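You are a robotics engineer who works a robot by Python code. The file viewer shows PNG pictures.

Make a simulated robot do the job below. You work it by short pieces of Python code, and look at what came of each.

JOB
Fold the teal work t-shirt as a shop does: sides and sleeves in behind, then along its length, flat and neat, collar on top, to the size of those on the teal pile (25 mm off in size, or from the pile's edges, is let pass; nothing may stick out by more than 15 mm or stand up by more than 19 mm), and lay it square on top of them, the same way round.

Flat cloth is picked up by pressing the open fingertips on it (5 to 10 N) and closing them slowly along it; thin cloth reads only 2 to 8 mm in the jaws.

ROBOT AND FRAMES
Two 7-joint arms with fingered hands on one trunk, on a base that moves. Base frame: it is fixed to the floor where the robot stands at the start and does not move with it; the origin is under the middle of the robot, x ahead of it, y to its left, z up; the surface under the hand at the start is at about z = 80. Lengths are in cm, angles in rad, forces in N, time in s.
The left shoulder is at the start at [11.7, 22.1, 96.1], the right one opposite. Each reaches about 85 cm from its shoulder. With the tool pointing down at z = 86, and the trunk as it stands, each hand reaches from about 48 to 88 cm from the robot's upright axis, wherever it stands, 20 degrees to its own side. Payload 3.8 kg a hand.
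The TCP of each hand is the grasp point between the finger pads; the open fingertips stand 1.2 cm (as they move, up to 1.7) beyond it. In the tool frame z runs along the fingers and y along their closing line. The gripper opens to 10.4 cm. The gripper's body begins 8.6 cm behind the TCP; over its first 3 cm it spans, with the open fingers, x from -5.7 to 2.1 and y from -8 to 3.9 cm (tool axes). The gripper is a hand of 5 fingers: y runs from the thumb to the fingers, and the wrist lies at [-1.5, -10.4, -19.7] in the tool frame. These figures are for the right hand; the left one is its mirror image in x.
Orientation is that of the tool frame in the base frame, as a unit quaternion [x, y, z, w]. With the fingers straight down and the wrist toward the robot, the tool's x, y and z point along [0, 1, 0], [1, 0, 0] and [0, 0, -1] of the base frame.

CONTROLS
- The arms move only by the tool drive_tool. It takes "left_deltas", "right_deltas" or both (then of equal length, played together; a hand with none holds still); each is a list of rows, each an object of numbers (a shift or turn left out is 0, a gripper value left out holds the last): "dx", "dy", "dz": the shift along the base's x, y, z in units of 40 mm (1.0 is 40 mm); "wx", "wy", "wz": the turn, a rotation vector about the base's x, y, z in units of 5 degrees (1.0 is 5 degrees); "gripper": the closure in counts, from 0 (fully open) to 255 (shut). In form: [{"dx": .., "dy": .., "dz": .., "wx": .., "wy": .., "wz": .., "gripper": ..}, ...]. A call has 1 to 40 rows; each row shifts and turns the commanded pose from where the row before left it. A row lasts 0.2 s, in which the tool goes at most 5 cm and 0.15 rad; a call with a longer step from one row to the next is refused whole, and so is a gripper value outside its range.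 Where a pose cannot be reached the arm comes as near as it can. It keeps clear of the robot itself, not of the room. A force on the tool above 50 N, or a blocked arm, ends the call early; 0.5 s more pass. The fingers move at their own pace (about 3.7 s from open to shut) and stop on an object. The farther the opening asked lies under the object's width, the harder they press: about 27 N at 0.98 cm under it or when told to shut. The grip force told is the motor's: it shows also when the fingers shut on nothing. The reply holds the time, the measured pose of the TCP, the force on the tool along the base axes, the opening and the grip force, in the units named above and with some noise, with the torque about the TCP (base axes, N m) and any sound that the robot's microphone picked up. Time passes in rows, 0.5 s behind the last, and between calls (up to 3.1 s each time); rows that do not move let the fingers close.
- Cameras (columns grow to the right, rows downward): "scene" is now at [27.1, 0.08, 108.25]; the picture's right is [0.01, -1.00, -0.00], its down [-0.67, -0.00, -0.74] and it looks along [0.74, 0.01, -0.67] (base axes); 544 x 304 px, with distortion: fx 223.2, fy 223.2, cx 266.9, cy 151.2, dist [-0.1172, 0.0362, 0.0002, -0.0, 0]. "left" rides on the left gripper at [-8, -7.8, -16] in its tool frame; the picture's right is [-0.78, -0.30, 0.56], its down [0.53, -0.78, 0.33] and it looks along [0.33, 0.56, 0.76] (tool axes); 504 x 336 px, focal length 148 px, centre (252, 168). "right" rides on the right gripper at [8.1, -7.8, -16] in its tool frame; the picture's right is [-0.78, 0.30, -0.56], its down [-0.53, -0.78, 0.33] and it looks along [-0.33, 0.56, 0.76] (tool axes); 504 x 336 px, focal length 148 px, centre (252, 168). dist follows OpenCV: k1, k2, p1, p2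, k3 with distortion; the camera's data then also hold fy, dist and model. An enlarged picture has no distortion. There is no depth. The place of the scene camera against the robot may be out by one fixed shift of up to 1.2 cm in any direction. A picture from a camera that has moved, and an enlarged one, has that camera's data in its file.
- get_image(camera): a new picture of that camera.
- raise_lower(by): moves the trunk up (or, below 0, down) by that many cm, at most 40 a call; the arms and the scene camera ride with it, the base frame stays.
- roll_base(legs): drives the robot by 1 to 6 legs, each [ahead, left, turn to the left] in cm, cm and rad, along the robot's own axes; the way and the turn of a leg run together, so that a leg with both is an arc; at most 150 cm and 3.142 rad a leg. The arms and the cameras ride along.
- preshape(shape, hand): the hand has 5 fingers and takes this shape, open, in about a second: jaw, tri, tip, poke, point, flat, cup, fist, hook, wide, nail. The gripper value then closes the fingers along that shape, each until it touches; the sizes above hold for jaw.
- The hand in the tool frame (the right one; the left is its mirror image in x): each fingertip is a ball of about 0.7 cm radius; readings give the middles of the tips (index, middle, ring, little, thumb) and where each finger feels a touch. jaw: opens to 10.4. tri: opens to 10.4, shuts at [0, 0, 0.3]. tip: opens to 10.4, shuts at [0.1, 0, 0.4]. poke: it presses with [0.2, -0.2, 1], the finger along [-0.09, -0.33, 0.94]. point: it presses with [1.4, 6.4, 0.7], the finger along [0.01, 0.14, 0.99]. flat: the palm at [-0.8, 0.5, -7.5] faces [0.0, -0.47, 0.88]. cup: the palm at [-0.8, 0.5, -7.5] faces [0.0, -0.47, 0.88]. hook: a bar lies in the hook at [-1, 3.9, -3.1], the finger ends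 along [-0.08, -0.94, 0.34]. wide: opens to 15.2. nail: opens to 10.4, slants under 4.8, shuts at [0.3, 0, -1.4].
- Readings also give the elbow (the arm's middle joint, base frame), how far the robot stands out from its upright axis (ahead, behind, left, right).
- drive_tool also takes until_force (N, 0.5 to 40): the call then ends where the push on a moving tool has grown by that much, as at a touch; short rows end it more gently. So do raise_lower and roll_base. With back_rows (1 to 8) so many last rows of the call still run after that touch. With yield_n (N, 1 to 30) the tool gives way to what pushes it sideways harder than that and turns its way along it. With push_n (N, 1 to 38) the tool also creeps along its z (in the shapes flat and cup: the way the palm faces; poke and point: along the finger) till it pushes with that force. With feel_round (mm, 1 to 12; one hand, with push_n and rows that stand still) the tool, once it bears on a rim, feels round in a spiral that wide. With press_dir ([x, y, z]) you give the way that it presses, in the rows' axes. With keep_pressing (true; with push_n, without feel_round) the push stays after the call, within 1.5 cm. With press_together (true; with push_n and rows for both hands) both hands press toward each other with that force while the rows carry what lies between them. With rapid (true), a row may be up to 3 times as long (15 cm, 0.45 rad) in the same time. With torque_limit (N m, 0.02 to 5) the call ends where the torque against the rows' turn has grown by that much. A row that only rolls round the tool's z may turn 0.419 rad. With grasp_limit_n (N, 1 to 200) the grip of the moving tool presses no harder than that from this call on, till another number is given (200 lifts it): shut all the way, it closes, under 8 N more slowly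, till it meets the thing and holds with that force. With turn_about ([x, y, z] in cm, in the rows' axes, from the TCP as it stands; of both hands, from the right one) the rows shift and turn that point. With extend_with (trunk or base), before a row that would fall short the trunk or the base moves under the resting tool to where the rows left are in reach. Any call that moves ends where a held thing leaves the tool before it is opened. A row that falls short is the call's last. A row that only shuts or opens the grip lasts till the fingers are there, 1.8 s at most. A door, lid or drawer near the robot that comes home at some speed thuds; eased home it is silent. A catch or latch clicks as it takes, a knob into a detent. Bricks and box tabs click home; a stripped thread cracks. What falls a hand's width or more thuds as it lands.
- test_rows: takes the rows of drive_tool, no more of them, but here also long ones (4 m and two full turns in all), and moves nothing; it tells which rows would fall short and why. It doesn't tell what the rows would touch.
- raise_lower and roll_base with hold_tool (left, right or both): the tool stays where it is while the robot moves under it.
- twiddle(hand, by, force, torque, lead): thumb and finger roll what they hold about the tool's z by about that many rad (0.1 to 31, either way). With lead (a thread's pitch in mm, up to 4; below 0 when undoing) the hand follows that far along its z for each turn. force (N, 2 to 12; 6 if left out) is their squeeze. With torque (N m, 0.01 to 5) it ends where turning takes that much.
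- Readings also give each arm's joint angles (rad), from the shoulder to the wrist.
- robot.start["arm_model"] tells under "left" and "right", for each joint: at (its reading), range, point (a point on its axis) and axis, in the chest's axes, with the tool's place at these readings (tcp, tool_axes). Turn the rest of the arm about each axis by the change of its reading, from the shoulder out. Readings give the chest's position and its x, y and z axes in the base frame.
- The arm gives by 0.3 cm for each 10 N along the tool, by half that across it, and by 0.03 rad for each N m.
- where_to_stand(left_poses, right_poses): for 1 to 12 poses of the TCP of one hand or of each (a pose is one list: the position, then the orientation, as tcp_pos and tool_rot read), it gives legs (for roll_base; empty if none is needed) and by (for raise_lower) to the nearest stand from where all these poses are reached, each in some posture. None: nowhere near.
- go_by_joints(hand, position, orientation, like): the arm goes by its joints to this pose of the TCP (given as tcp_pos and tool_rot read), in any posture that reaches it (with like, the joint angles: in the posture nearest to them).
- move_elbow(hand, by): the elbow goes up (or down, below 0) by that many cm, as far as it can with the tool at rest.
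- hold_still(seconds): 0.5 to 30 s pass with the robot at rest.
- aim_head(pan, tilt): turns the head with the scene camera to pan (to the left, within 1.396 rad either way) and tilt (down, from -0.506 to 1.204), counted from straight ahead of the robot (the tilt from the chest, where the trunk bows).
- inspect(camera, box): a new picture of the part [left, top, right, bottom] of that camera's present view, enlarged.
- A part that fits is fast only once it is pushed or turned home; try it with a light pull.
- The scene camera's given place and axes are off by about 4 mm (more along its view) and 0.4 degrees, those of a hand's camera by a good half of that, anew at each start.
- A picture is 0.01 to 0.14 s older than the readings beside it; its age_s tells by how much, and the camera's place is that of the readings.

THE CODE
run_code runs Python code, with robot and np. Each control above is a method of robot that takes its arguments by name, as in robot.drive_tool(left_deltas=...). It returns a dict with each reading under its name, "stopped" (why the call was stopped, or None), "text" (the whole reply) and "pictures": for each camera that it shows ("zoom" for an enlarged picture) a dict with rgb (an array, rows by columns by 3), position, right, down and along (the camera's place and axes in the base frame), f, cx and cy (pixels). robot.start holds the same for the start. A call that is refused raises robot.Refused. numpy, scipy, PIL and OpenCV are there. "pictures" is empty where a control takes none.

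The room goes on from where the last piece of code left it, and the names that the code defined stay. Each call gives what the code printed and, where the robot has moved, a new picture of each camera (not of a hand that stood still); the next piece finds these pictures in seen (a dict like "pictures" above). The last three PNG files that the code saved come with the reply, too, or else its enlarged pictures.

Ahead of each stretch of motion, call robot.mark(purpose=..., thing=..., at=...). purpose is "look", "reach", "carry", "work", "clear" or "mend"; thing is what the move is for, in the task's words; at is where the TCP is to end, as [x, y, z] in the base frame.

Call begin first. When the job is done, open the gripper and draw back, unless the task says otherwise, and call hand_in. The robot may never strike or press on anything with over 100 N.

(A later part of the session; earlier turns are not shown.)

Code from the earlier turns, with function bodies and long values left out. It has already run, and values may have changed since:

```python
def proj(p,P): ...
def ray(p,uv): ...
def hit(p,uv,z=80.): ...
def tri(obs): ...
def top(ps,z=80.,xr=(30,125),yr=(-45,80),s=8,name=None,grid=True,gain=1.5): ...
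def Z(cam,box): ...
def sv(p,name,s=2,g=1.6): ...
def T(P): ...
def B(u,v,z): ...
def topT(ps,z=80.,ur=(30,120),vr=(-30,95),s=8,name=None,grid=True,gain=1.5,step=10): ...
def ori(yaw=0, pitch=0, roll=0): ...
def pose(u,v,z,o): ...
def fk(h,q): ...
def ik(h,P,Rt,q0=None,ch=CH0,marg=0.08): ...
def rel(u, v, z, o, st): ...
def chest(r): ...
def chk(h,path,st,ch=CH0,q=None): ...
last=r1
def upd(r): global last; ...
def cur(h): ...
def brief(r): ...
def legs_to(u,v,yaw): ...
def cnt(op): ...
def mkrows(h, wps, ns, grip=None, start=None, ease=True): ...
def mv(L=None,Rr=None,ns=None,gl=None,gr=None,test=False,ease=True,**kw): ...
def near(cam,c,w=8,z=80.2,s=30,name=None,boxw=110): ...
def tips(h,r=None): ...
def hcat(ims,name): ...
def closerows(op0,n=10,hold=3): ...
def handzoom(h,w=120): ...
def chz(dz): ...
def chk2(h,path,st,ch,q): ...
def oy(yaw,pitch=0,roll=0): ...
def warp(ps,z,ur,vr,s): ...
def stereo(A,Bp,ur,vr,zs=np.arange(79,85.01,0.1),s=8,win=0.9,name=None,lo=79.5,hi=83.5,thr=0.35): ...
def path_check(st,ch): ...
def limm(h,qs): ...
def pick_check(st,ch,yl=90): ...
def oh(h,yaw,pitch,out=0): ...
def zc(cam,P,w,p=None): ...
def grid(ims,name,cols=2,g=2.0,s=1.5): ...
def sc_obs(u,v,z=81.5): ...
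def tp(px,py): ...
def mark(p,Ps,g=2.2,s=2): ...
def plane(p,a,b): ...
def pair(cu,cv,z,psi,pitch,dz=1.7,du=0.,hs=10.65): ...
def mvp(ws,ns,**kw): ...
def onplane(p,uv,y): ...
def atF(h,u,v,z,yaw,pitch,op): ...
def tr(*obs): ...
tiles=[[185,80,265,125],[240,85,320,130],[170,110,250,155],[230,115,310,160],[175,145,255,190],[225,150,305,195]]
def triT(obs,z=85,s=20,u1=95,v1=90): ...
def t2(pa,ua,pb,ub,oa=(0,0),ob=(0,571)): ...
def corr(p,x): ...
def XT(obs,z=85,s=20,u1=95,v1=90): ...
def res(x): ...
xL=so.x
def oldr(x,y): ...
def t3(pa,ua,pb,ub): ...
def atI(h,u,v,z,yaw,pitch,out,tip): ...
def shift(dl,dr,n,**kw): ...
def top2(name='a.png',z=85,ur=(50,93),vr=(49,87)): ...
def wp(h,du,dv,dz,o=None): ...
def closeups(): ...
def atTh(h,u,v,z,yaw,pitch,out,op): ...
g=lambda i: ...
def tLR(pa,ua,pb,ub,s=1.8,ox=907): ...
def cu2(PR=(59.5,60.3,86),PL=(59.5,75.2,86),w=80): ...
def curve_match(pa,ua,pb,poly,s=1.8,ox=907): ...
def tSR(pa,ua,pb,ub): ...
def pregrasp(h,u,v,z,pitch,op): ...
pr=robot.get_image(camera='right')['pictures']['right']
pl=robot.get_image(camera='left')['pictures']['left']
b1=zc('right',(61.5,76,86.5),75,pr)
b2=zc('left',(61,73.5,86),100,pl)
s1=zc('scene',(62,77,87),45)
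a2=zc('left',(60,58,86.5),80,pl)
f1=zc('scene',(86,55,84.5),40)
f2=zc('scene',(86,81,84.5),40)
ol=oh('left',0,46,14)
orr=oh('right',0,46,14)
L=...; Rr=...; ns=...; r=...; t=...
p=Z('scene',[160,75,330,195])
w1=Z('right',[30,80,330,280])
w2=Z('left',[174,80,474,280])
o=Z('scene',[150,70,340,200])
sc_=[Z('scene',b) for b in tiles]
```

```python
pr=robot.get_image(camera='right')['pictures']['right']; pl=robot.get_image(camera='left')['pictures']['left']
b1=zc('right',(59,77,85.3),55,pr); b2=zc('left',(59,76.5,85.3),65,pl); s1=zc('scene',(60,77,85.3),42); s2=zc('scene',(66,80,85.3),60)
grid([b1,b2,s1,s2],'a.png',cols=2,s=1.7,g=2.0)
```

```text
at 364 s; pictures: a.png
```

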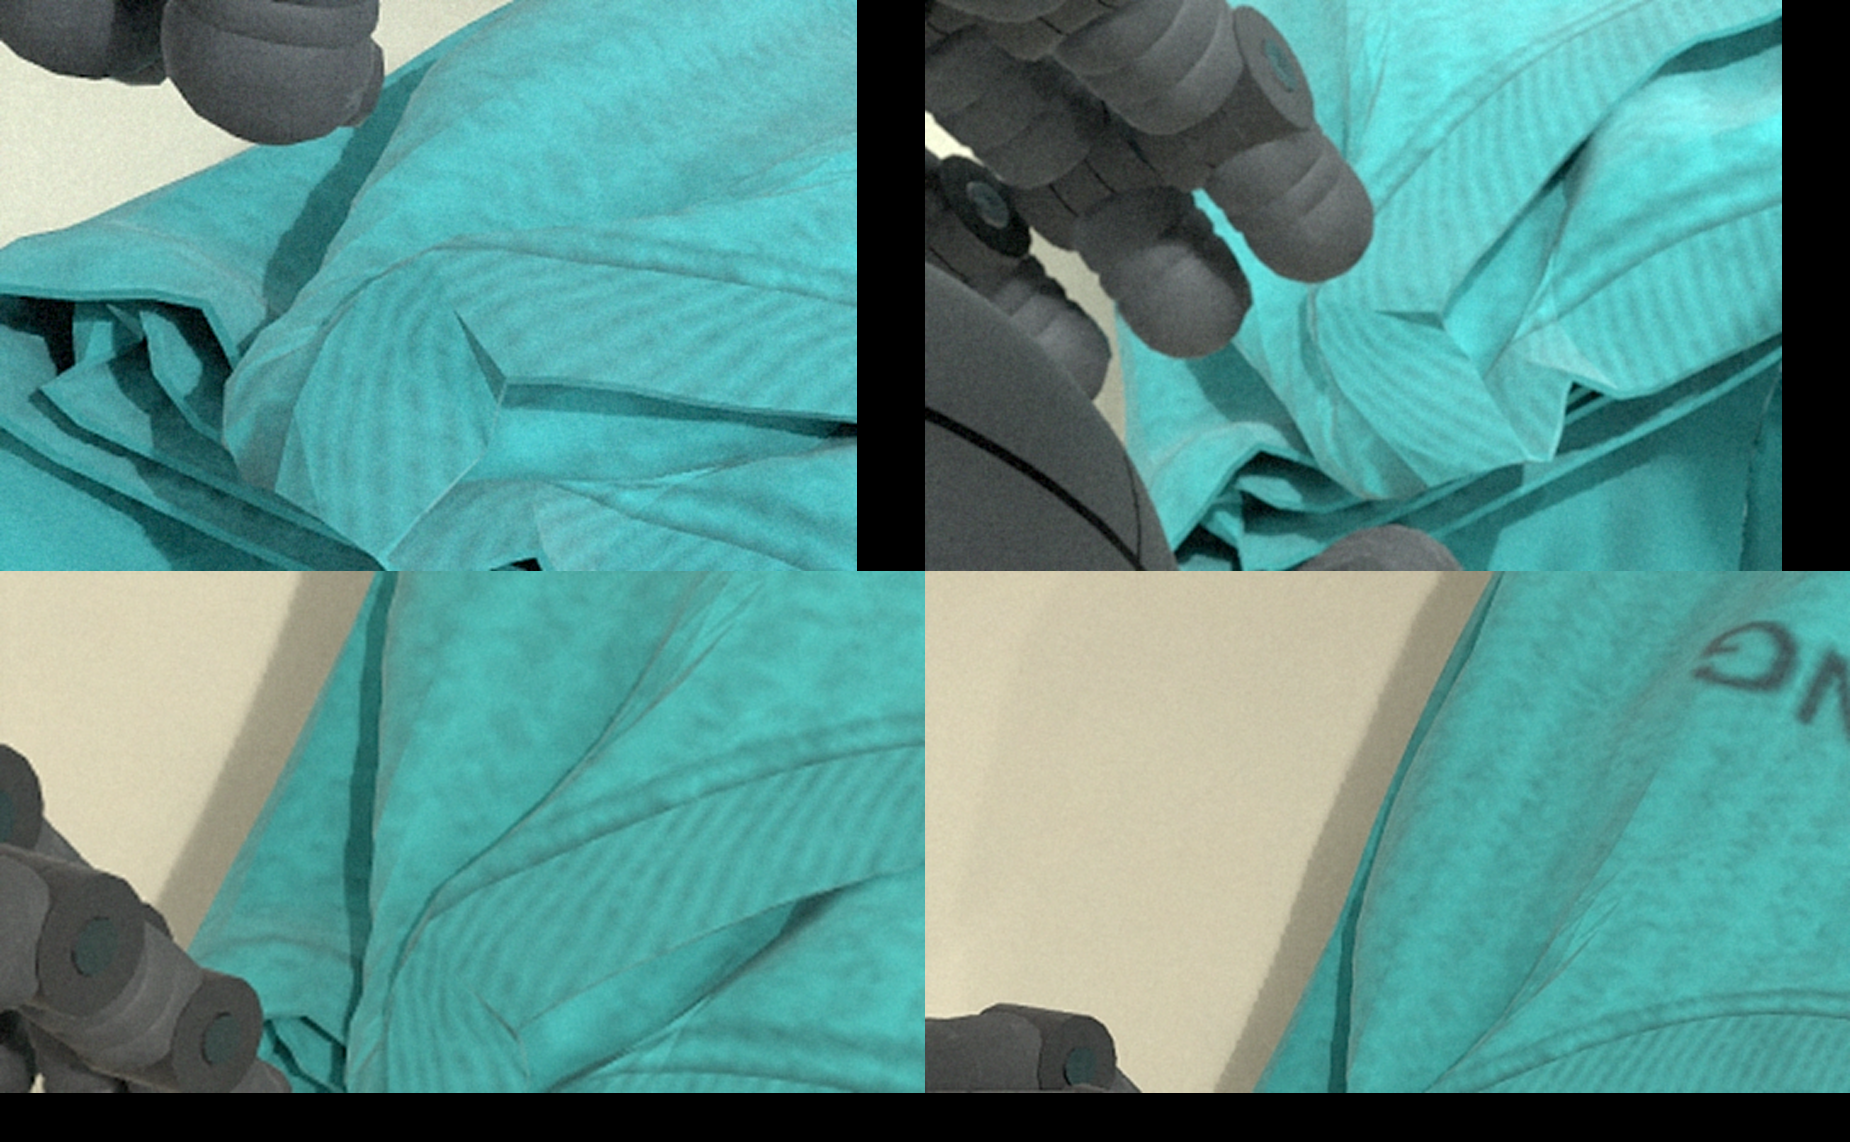

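```python
pr=robot.get_image(camera='right')['pictures']['right']; pl=robot.get_image(camera='left')['pictures']['left']
b1=zc('right',(56.5,71,84.8),75,pr); b2=corr(zc('left',(56.5,70.5,84.8),75,pl),xL); a1=zc('right',(56.5,63,84.8),75,pr); a2=corr(zc('left',(56.5,61,84.8),75,pl),xL)
s1=zc('scene',(57,70,85),45)
grid([b1,b2],'a.png',cols=2,s=1.8,g=2.0); grid([a1,a2],'b.png',cols=2,s=1.8,g=2.0); grid([s1],'c.png',cols=1,s=1.8,g=2.0)
print(T(pr['position']),T(pl['position']))
```

```text
[ 33.64  64.52 100.01] [ 33.49  71.75 100.11]
at 364 s; pictures: a.png, b.png, c.png
```

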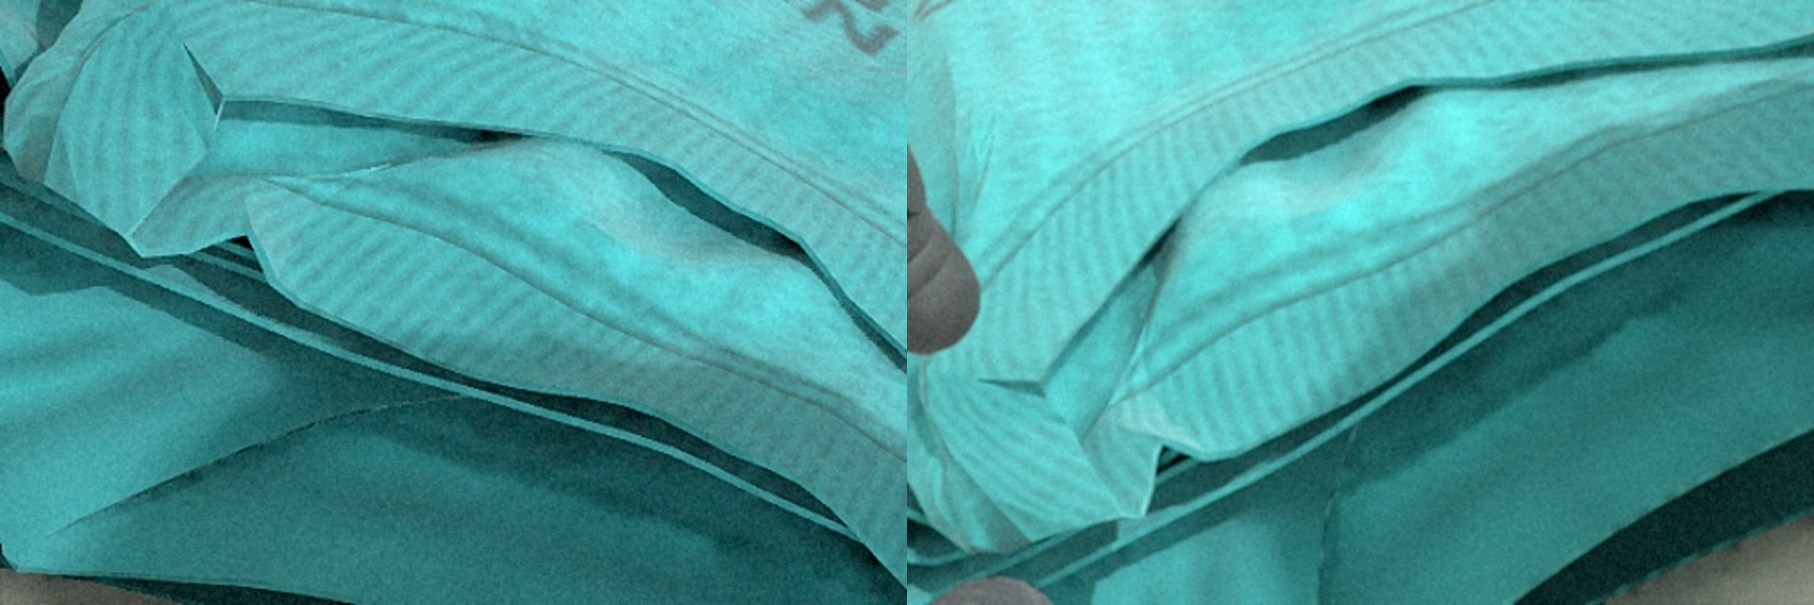

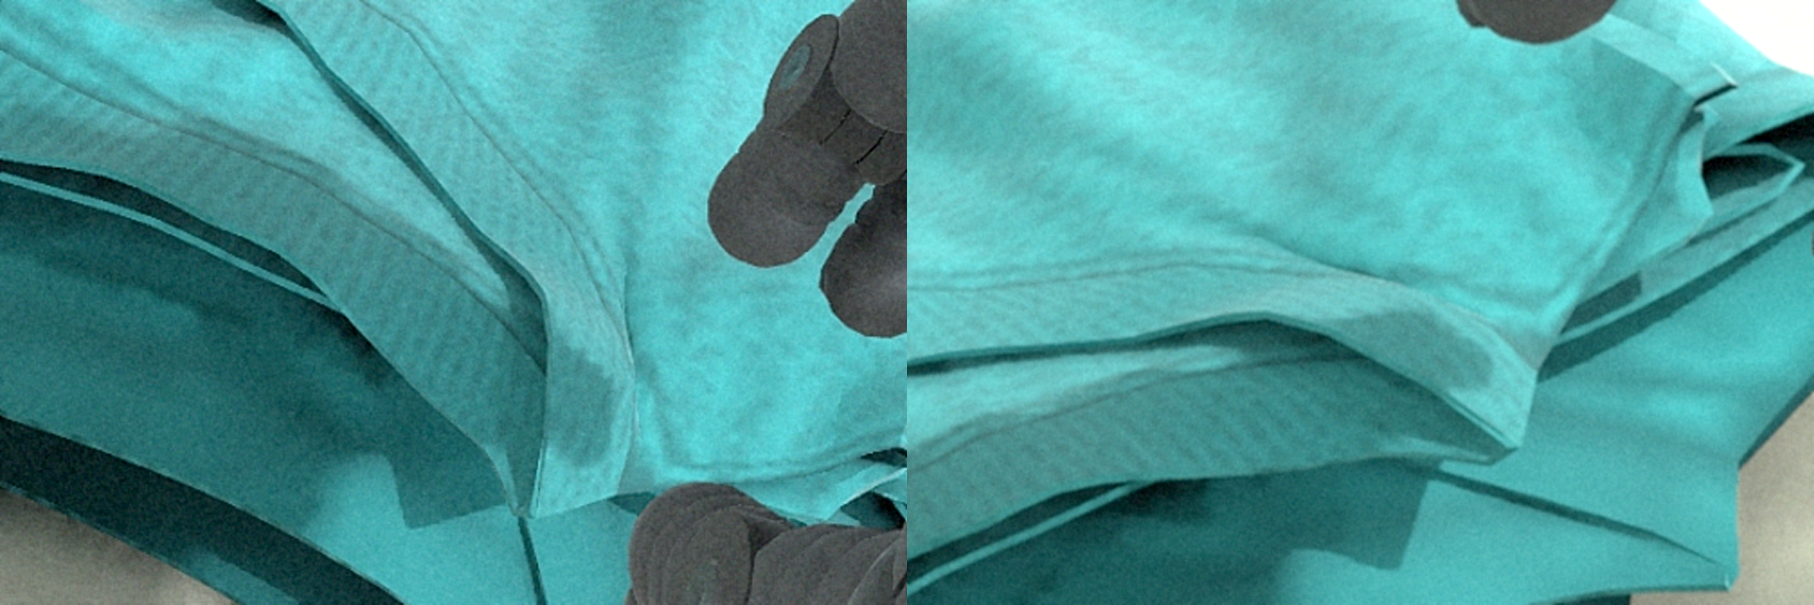

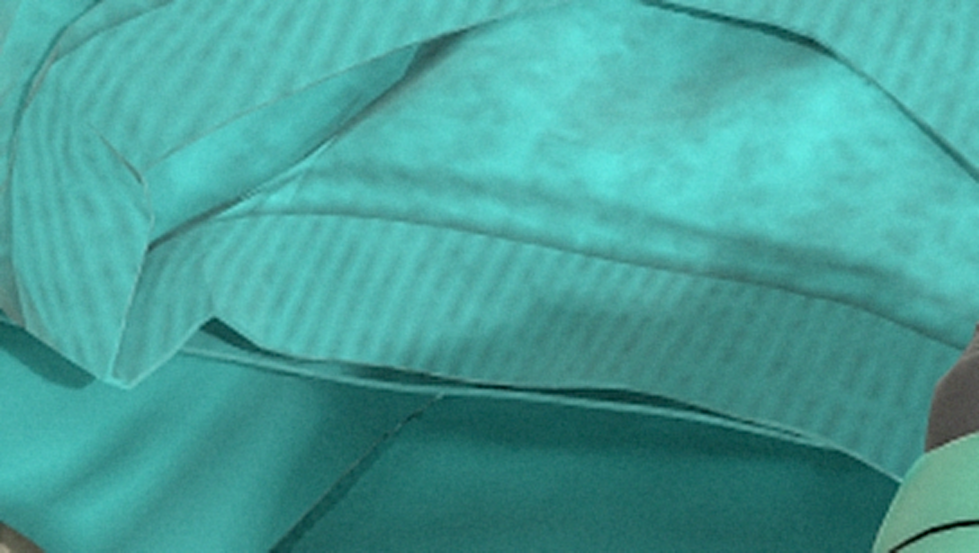

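```python
print('R tip',tLR(a1,(522,516),a2,(1508,455)))
print('R seam',tLR(a1,(620,495),a2,(1537,370)))
print('L tip',tLR(b1,(138,254),b2,(1143,517)))
print('L kink',tLR(b1,(247,236),b2,(1160,447)))
print('pile seam pt',tLR(b1,(460,397),b2,(1355,425)))
t1=zc('right',tips('right')[4],50,pr); t2_=corr(zc('left',tips('right')[4],50,pl),xL)
c1=zc('right',(53,59.5,81.6),40,pr); c2=corr(zc('left',(53,59.5,81.6),40,pl),xL); d1=zc('right',(52.8,74,81.6),40,pr); d2=corr(zc('left',(52.8,74,81.6),40,pl),xL)
grid([t1,t2_,c1,c2,d1,d2],'a.png',cols=2,s=1.0,g=1.9); print(tips('right').round(1))
d3=zc('scene',(52.8,74,81.6),25); sv(d3,'b.png',s=1)
```

```text
R tip (array([54.3, 61. , 84.1]), [13.7, 15.2])
R seam (array([55.7, 59.6, 84. ]), [12.9, 14.6])
L tip (array([55. , 74.5, 84.8]), [14.5, 13.4])
L kink (array([56.6, 74. , 84.6]), [13.4, 12.4])
pile seam pt (array([59. , 71.2, 81.9]), [10.8, 10.4])
[[51.6 60.9 91. ]
 [51.8 59.2 90.6]
 [51.8 57.6 90.6]
 [51.6 55.7 91.5]
 [48.2 60.2 88.6]]
at 364 s; pictures: a.png, b.png
```

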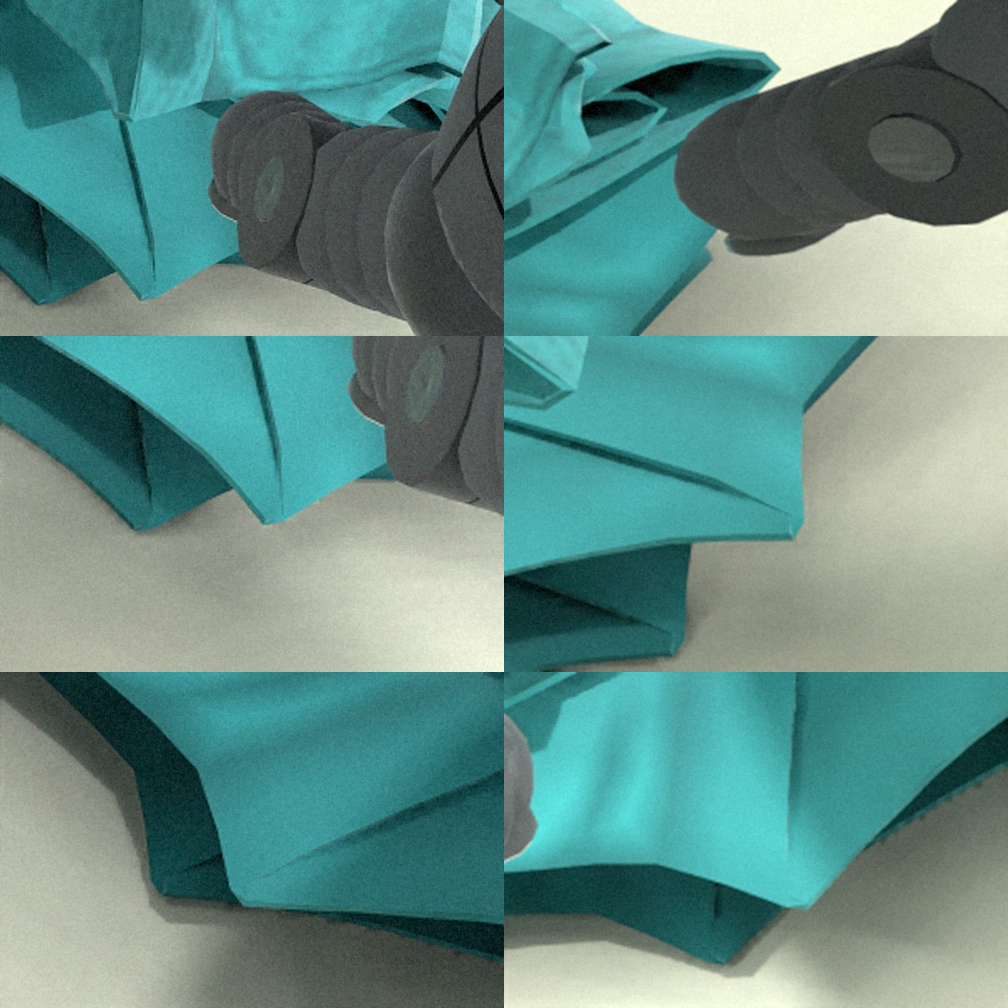

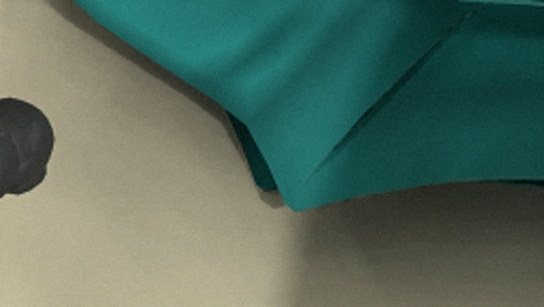

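```python
print('thumb',t3(t1,(265,145),t2_,(738-504,172)))
print('pile R top',t3(c1,(268,523-336),c2,(795-504,540-336)),'low',t3(c1,(140,530-336),c2,(678-504,655-336)))
print('pile L top',t3(d1,(245,905-672),d2,(795-504,907-672)),'low',t3(d1,(163,893-672),d2,(722-504,963-672)))
print('pile L top SR',t3(d1,(245,905-672),d3,(297,210)),'low',t3(d1,(163,893-672),d3,(262,190)))
```

```text
thumb (array([49.1, 60.1, 88.7]), [24.6, 29.2])
pile R top (array([53.5, 59.2, 81.4]), [24.0, 27.8]) low (array([53.8, 60.6, 80.1]), [24.3, 27.6])
pile L top (array([52.9, 73.9, 81.2]), [32.6, 29.9]) low (array([53.6, 75.2, 80.1]), [29.4, 26.4])
pile L top SR (array([52.2, 73.6, 81.4]), [7.0, 4.2]) low (array([53. , 75. , 80.2]), [5.5, 3.3])
at 364 s; pictures: none, as the robot has not moved
```

```python
O3=4.2
Rr=[atTh('right',50.6,60.9,84.2,0,45,12,O3),atTh('right',52.6,60.9,82.95,0,47,12,O3),atTh('right',54.0,60.9,82.85,0,47,12,O3),atTh('right',54.6,60.9,84.7,0,45,12,O3)]
L=[wp('left',0,1.5,0.5),wp('left',0,2.0,1.0),wp('left',0,2.0,1.0),wp('left',0,2.0,1.0)]
ns=[5,3,3,4]
t=robot.test_rows(right_deltas=mkrows('right',Rr,ns))['text']; print(t.split('\n')[0])
lc=np.array(last['left_tcp_pos'])+cur('left')[1].apply([-8,-7.8,-16])
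for b_ in Rr: print(np.linalg.norm(lc-B(*b_[:3])-b_[3].apply([8.1,-7.8,-16])).round(1))
if t.startswith('every row'):
    robot.mark(purpose='mend',thing='right collar tip of the teal work t-shirt',at=B(*Rr[-1][:3]).tolist())
    r=mv(None,Rr,ns,gr=cnt(O3))
    print(tips('right').round(1))
    a1,a2,b1,b2=cu2((55.5,60.9,85.3),(57,74,85),w=70)
```

```text
every row is in reach
9.6
11.3
11.8
10.5
t 366.9 stopped None stand [13.31 46.32] 14.1
  left [49.75 76.03 89.97] z [ 0.54 -0.23 -0.81] y [0.83 0.   0.56] F [-0.1, -0.1, 0.0] open 2.65 grip 0.1 elb [  7.5   97.41 117.6 ]
  right [56.4  60.79 86.95] z [ 0.69  0.21 -0.69] y [0.71 0.01 0.71] F [-1.4, 0.6, 0.5] open 4.19 grip 0.0 elb [ 44.39  24.7  102.3 ]
  | right joints allow a turn about the tool's z of: [1.571, -2.269]
  | stops so far: 1
[[58.6 61.5 88.8]
 [58.8 59.8 88.5]
 [58.9 58.1 88.6]
 [58.4 56.4 89.2]
 [54.5 60.8 84.7]]
at 367 s; pictures: scene, right, a.png, b.png
```

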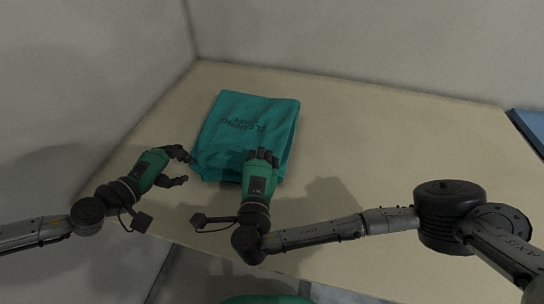

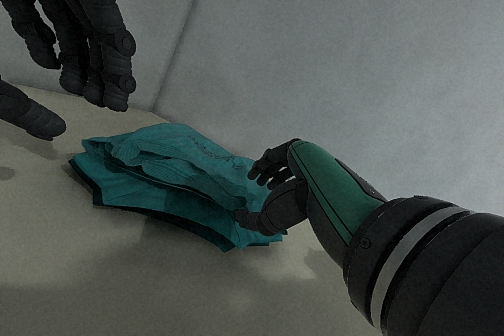

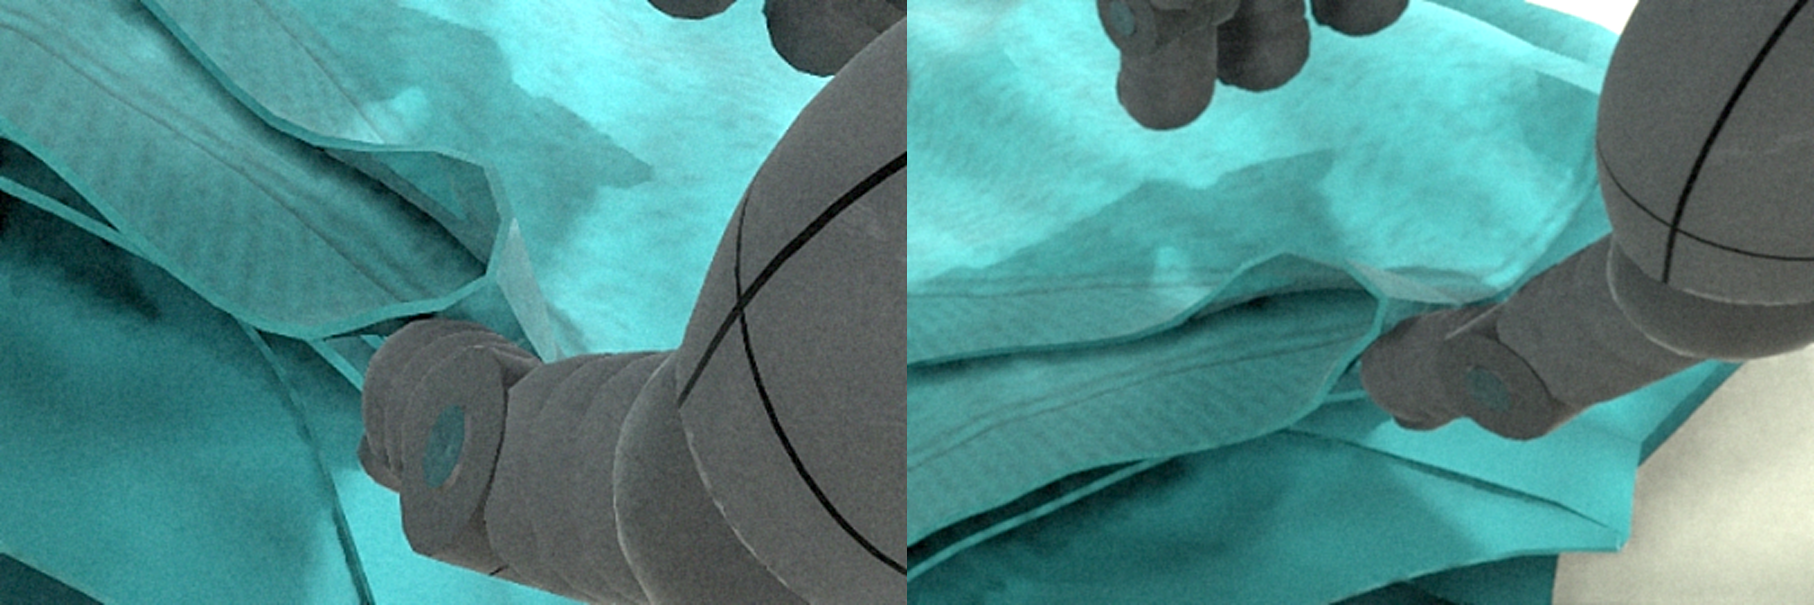

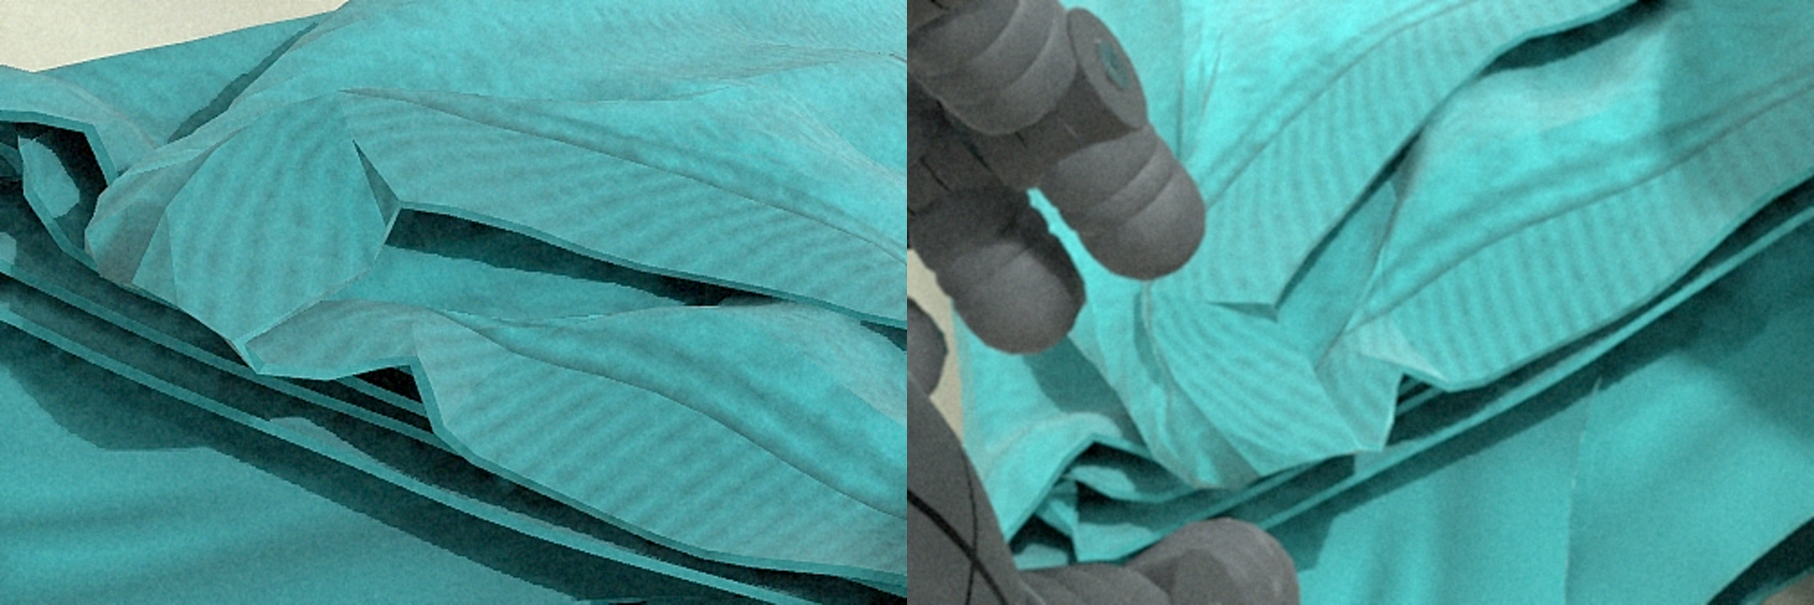

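```python
gs=[cnt(4.2)]*2+[float(x) for x in np.linspace(cnt(4.2),255,9)[1:]]+[255.,255.]
r=mv(None,[wp('right',1.0,0.2,-0.05),wp('right',-0.3,0.2,-1.3),wp('right',-0.3,0.2,-1.3)],[3,7,2],gr=lambda i:gs[i],grasp_limit_n=14)
a1,a2,b1,b2=cu2((56,61,85.5),(57,72,85),w=70)
```

```text
t 370.3 stopped None stand [13.31 46.32] 14.1
  left [49.75 76.02 89.97] z [ 0.54 -0.23 -0.81] y [0.83 0.   0.56] F [-0.1, 0.0, 0.0] open 2.65 grip 0.1 elb [  7.39  97.38 117.58]
  right [56.11 61.06 85.65] z [ 0.69  0.21 -0.69] y [0.71 0.01 0.71] F [-1.4, 0.4, 0.7] open 0.0 grip 11.9 elb [ 44.07  25.23 101.9 ]
  | left_mean force: [-0.09, -0.06, -0.06]
  | right_mean force: [-1.31, 0.45, 0.65]
  | right joints allow a turn about the tool's z of: [1.745, -2.269]
  | stops so far: 1
at 371 s; pictures: scene, right, a.png, b.png
```

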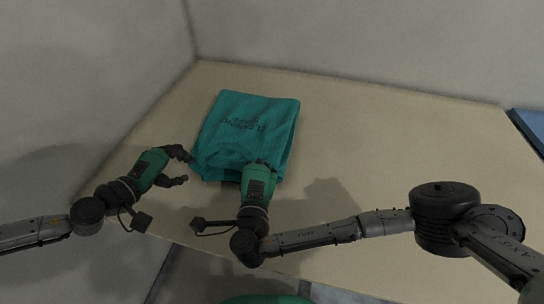

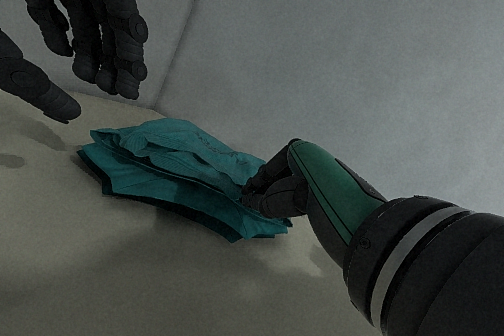

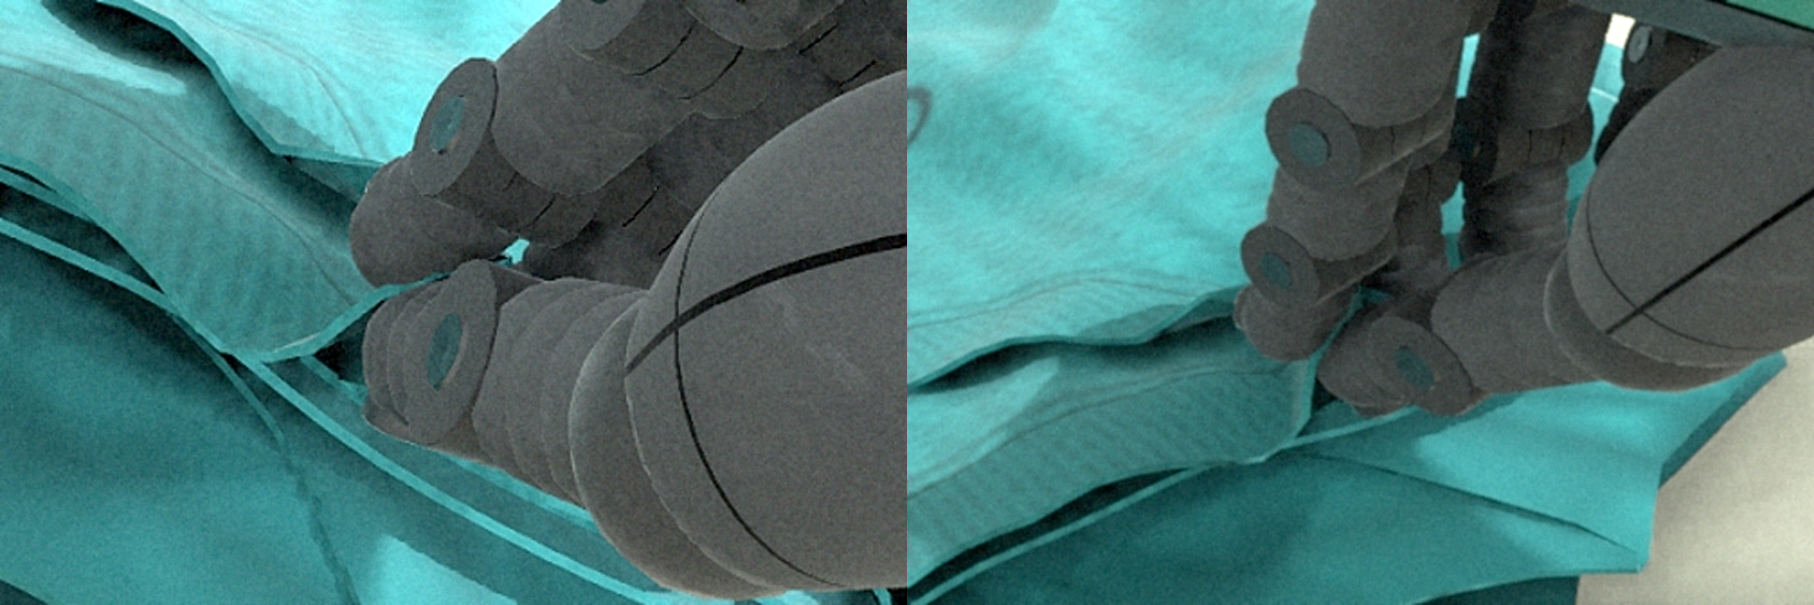

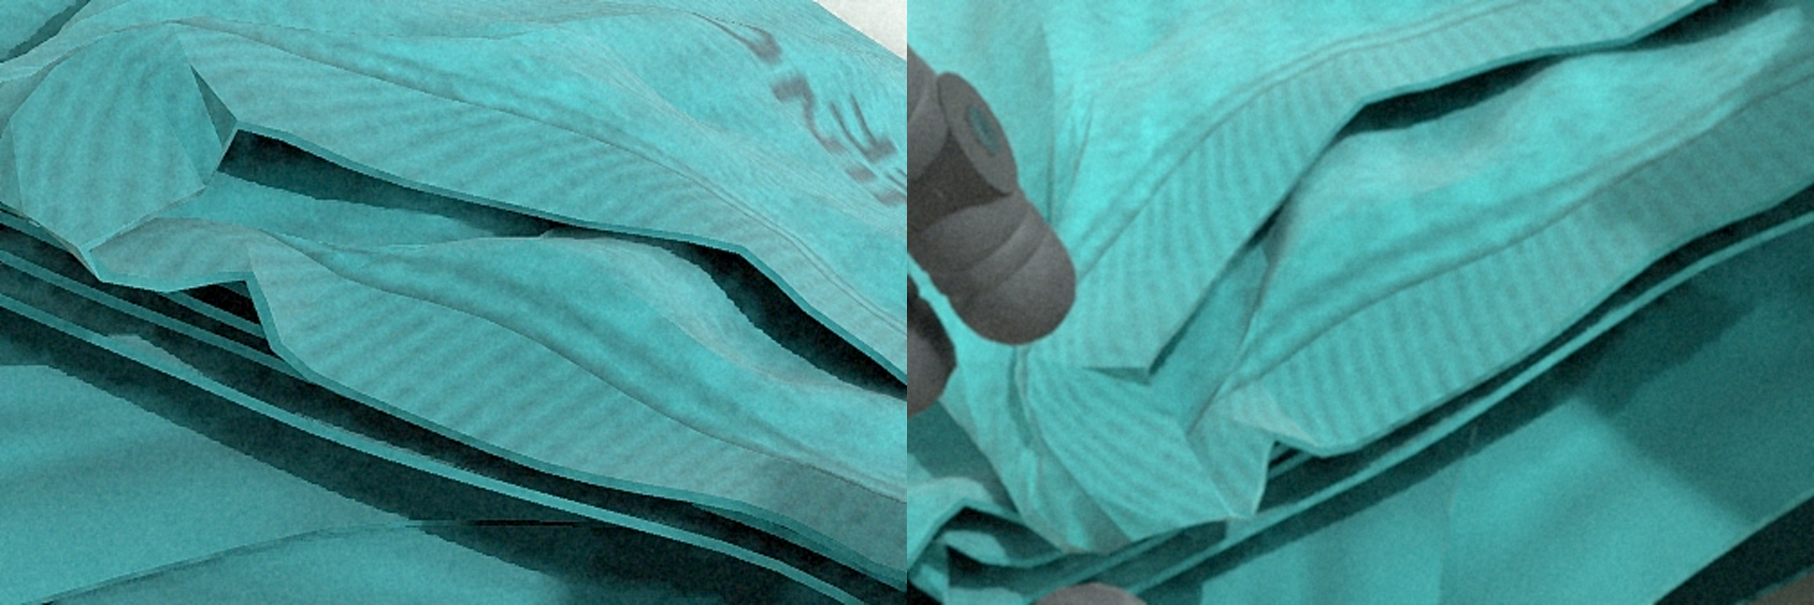

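```python
O4=6.5
Rr=[(56.0,61.1,88.0,oh('right',0,38,12)),(56.3,61.5,92.0,oh('right',0,16,12)),(56.3,61.5,92.2,oh('right',0,12,12))]
L=[wp('left',0,0,0),atTh('left',49.3,74.5,87.8,0,38,12,O4),atTh('left',52.0,70.5,86.3,0,42,10,O4)]
ns=[3,5,5]
t=robot.test_rows(left_deltas=mkrows('left',L,ns),right_deltas=mkrows('right',Rr,ns))['text']; print(t.split('\n')[0])
for a_,b_ in zip(L,Rr): print(np.linalg.norm(B(*a_[:3])+a_[3].apply([-8,-7.8,-16])-B(*b_[:3])-b_[3].apply([8.1,-7.8,-16])).round(1),T(B(*a_[:3])+a_[3].apply([-8,-7.8,-16])).round(1),T(B(*b_[:3])+b_[3].apply([8.1,-7.8,-16])).round(1))
if t.startswith('every row'):
    robot.mark(purpose='mend',thing='tucked left shoulder of the teal work t-shirt',at=B(*L[-1][:3]).tolist())
    r=mv(L,Rr,ns,gl=lambda i: None if i<3 else cnt(O4))
    print(tips('left').round(1))
    a1,a2,b1,b2=cu2((57,62,90),(59,72,85.3),w=110)
```

```text
every row is in reach
9.0 [ 33.6  71.9 100. ] [39.2 65.7 96.9]
11.9 [35.4 70.1 99.3] [ 44.   66.1 106.5]
13.3 [37.5 65.4 96.7] [ 45.1  66.1 107.5]
t 373.6 stopped None stand [13.31 46.32] 14.1
  left [54.75 70.57 89.17] z [ 0.66 -0.17 -0.73] y [0.74 0.   0.67] F [-0.3, 0.1, 0.0] open 6.66 grip 0.0 elb [ 13.47  96.09 111.62]
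  right [56.28 61.5  92.17] z [ 0.2   0.21 -0.96] y [0.98 0.   0.2 ] F [-0.1, 0.1, 0.0] open 0.0 grip 13.9 elb [ 46.25  23.41 104.88]
  | left joints allow a turn about the tool's z of: [0.698, -1.745]
  | right joints allow a turn about the tool's z of: [0.524, -1.571]
  | stops so far: 1
[[57.9 69.9 91.6]
 [58.1 71.6 91.4]
 [58.  73.3 91.4]
 [57.6 75.  92.3]
 [51.8 70.5 86.2]]
at 374 s; pictures: scene, right, left, a.png, b.png
```

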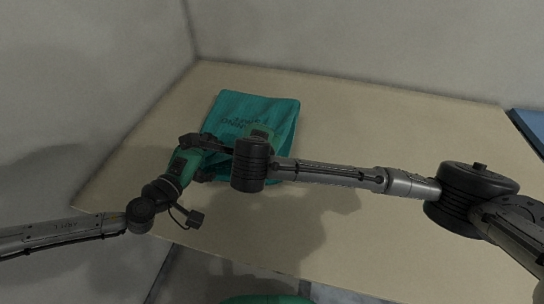

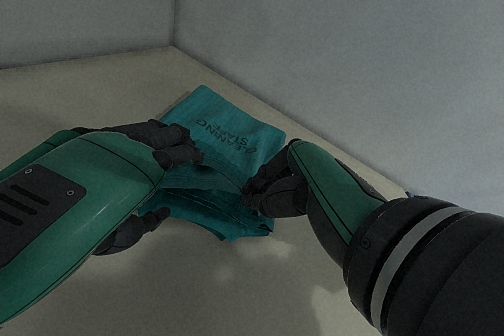

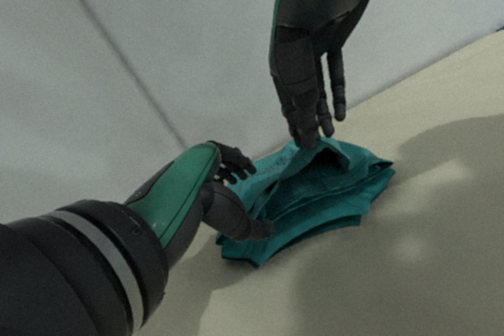

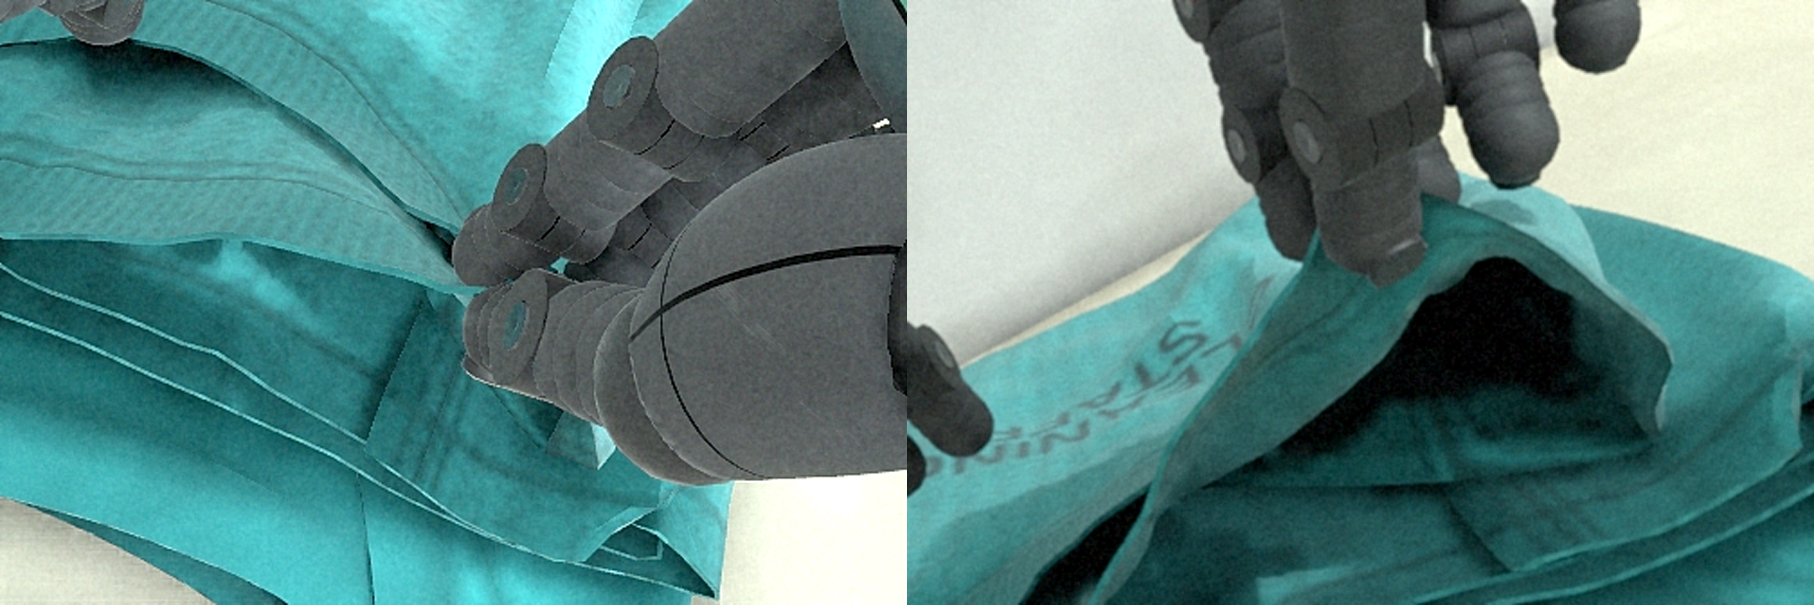

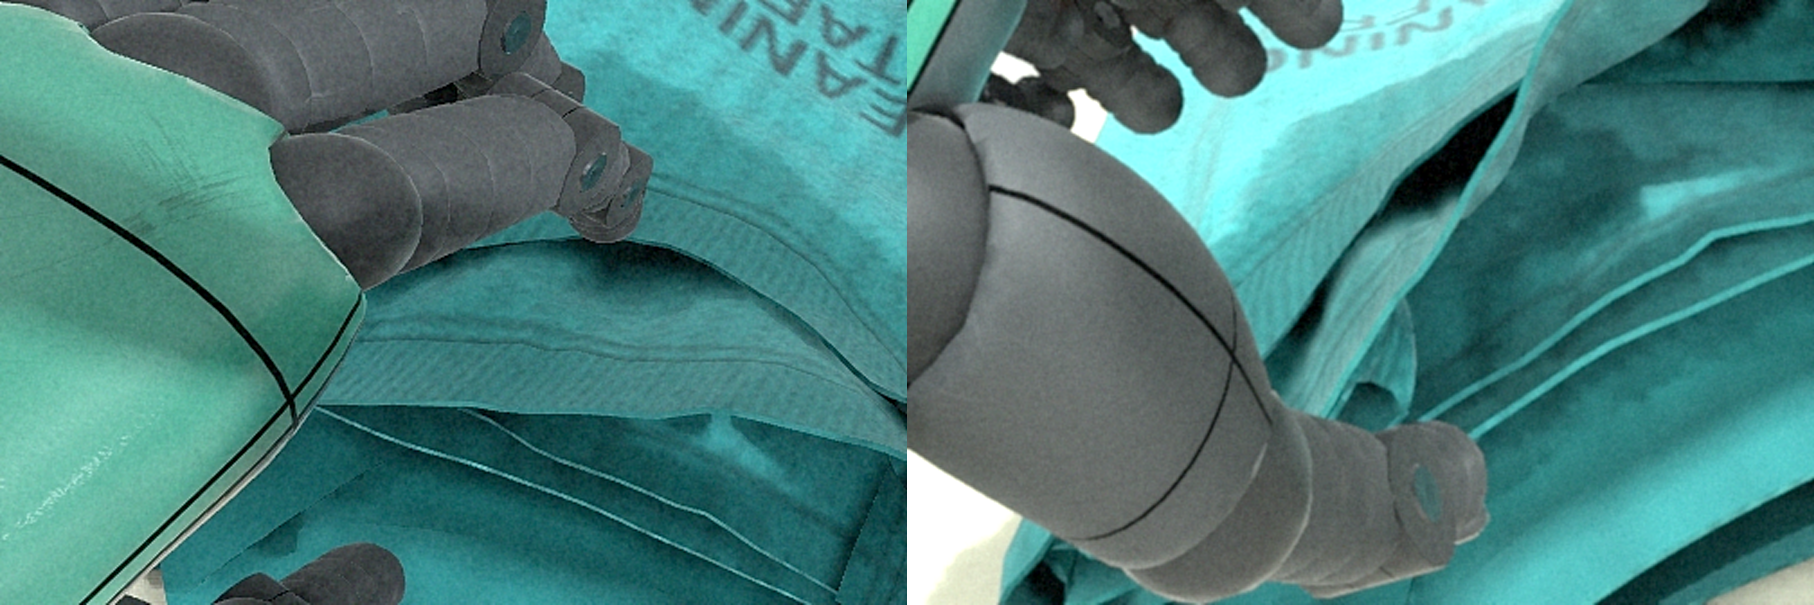

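```python
L=[atTh('left',54.5,69.4,85.6,0,45,11,O4),atTh('left',59.3,69.3,85.3,0,45,11,O4),atTh('left',60.0,70.6,86.1,0,45,10,O4),atTh('left',60.0,75.0,86.1,0,45,8,O4)]
ns=[3,5,2,6]
t=robot.test_rows(left_deltas=mkrows('left',L,ns))['text']; print(t.split('\n')[0])
for a_ in L: print(T(B(*a_[:3])+a_[3].apply([-8,-7.8,-16])).round(1))
print(T(cur('right')[0]+cur('right')[1].apply([0,-4.5,-8])).round(1),T(cur('right')[0]+cur('right')[1].apply([0,-5,-12])).round(1))
if t.startswith('every row'):
    robot.mark(purpose='mend',thing='tucked left shoulder of the teal work t-shirt',at=B(*L[-1][:3]).tolist())
    r=mv(L,None,ns)
    print(tips('left').round(1))
    a1,a2,b1,b2=cu2((57,62,90),(58.5,75.5,86.5),w=100)
    p=Z('scene',[160,75,330,195]); sv(p,'ov.png',g=1.9)
```

```text
every row is in reach
[39.4 64.7 95.3]
[44.2 64.6 95. ]
[44.9 65.6 95.7]
[45.1 69.3 95.6]
[50.3 59.8 98.9] [ 49.   59.  102.6]
t 377.6 stopped None stand [13.31 46.32] 14.1
  left [62.58 75.01 89.1 ] z [ 0.7  -0.14 -0.7 ] y [ 0.71 -0.    0.71] F [-0.4, -0.3, 0.3] open 6.66 grip 0.0 elb [ 16.69  95.14 110.2 ]
  right [56.29 61.49 92.18] z [ 0.2   0.21 -0.96] y [ 0.98 -0.    0.21] F [-0.2, 0.2, 0.2] open 0.0 grip 14.1 elb [ 46.25  23.41 104.88]
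  | left joints allow a turn about the tool's z of: [1.222, -3.316]
  | stops so far: 1
[[65.6 74.4 91.7]
 [65.8 76.1 91.5]
 [65.7 77.7 91.6]
 [65.2 79.4 92.5]
 [59.8 75.  85.9]]
at 378 s; pictures: scene, left, a.png, b.png, ov.png
```

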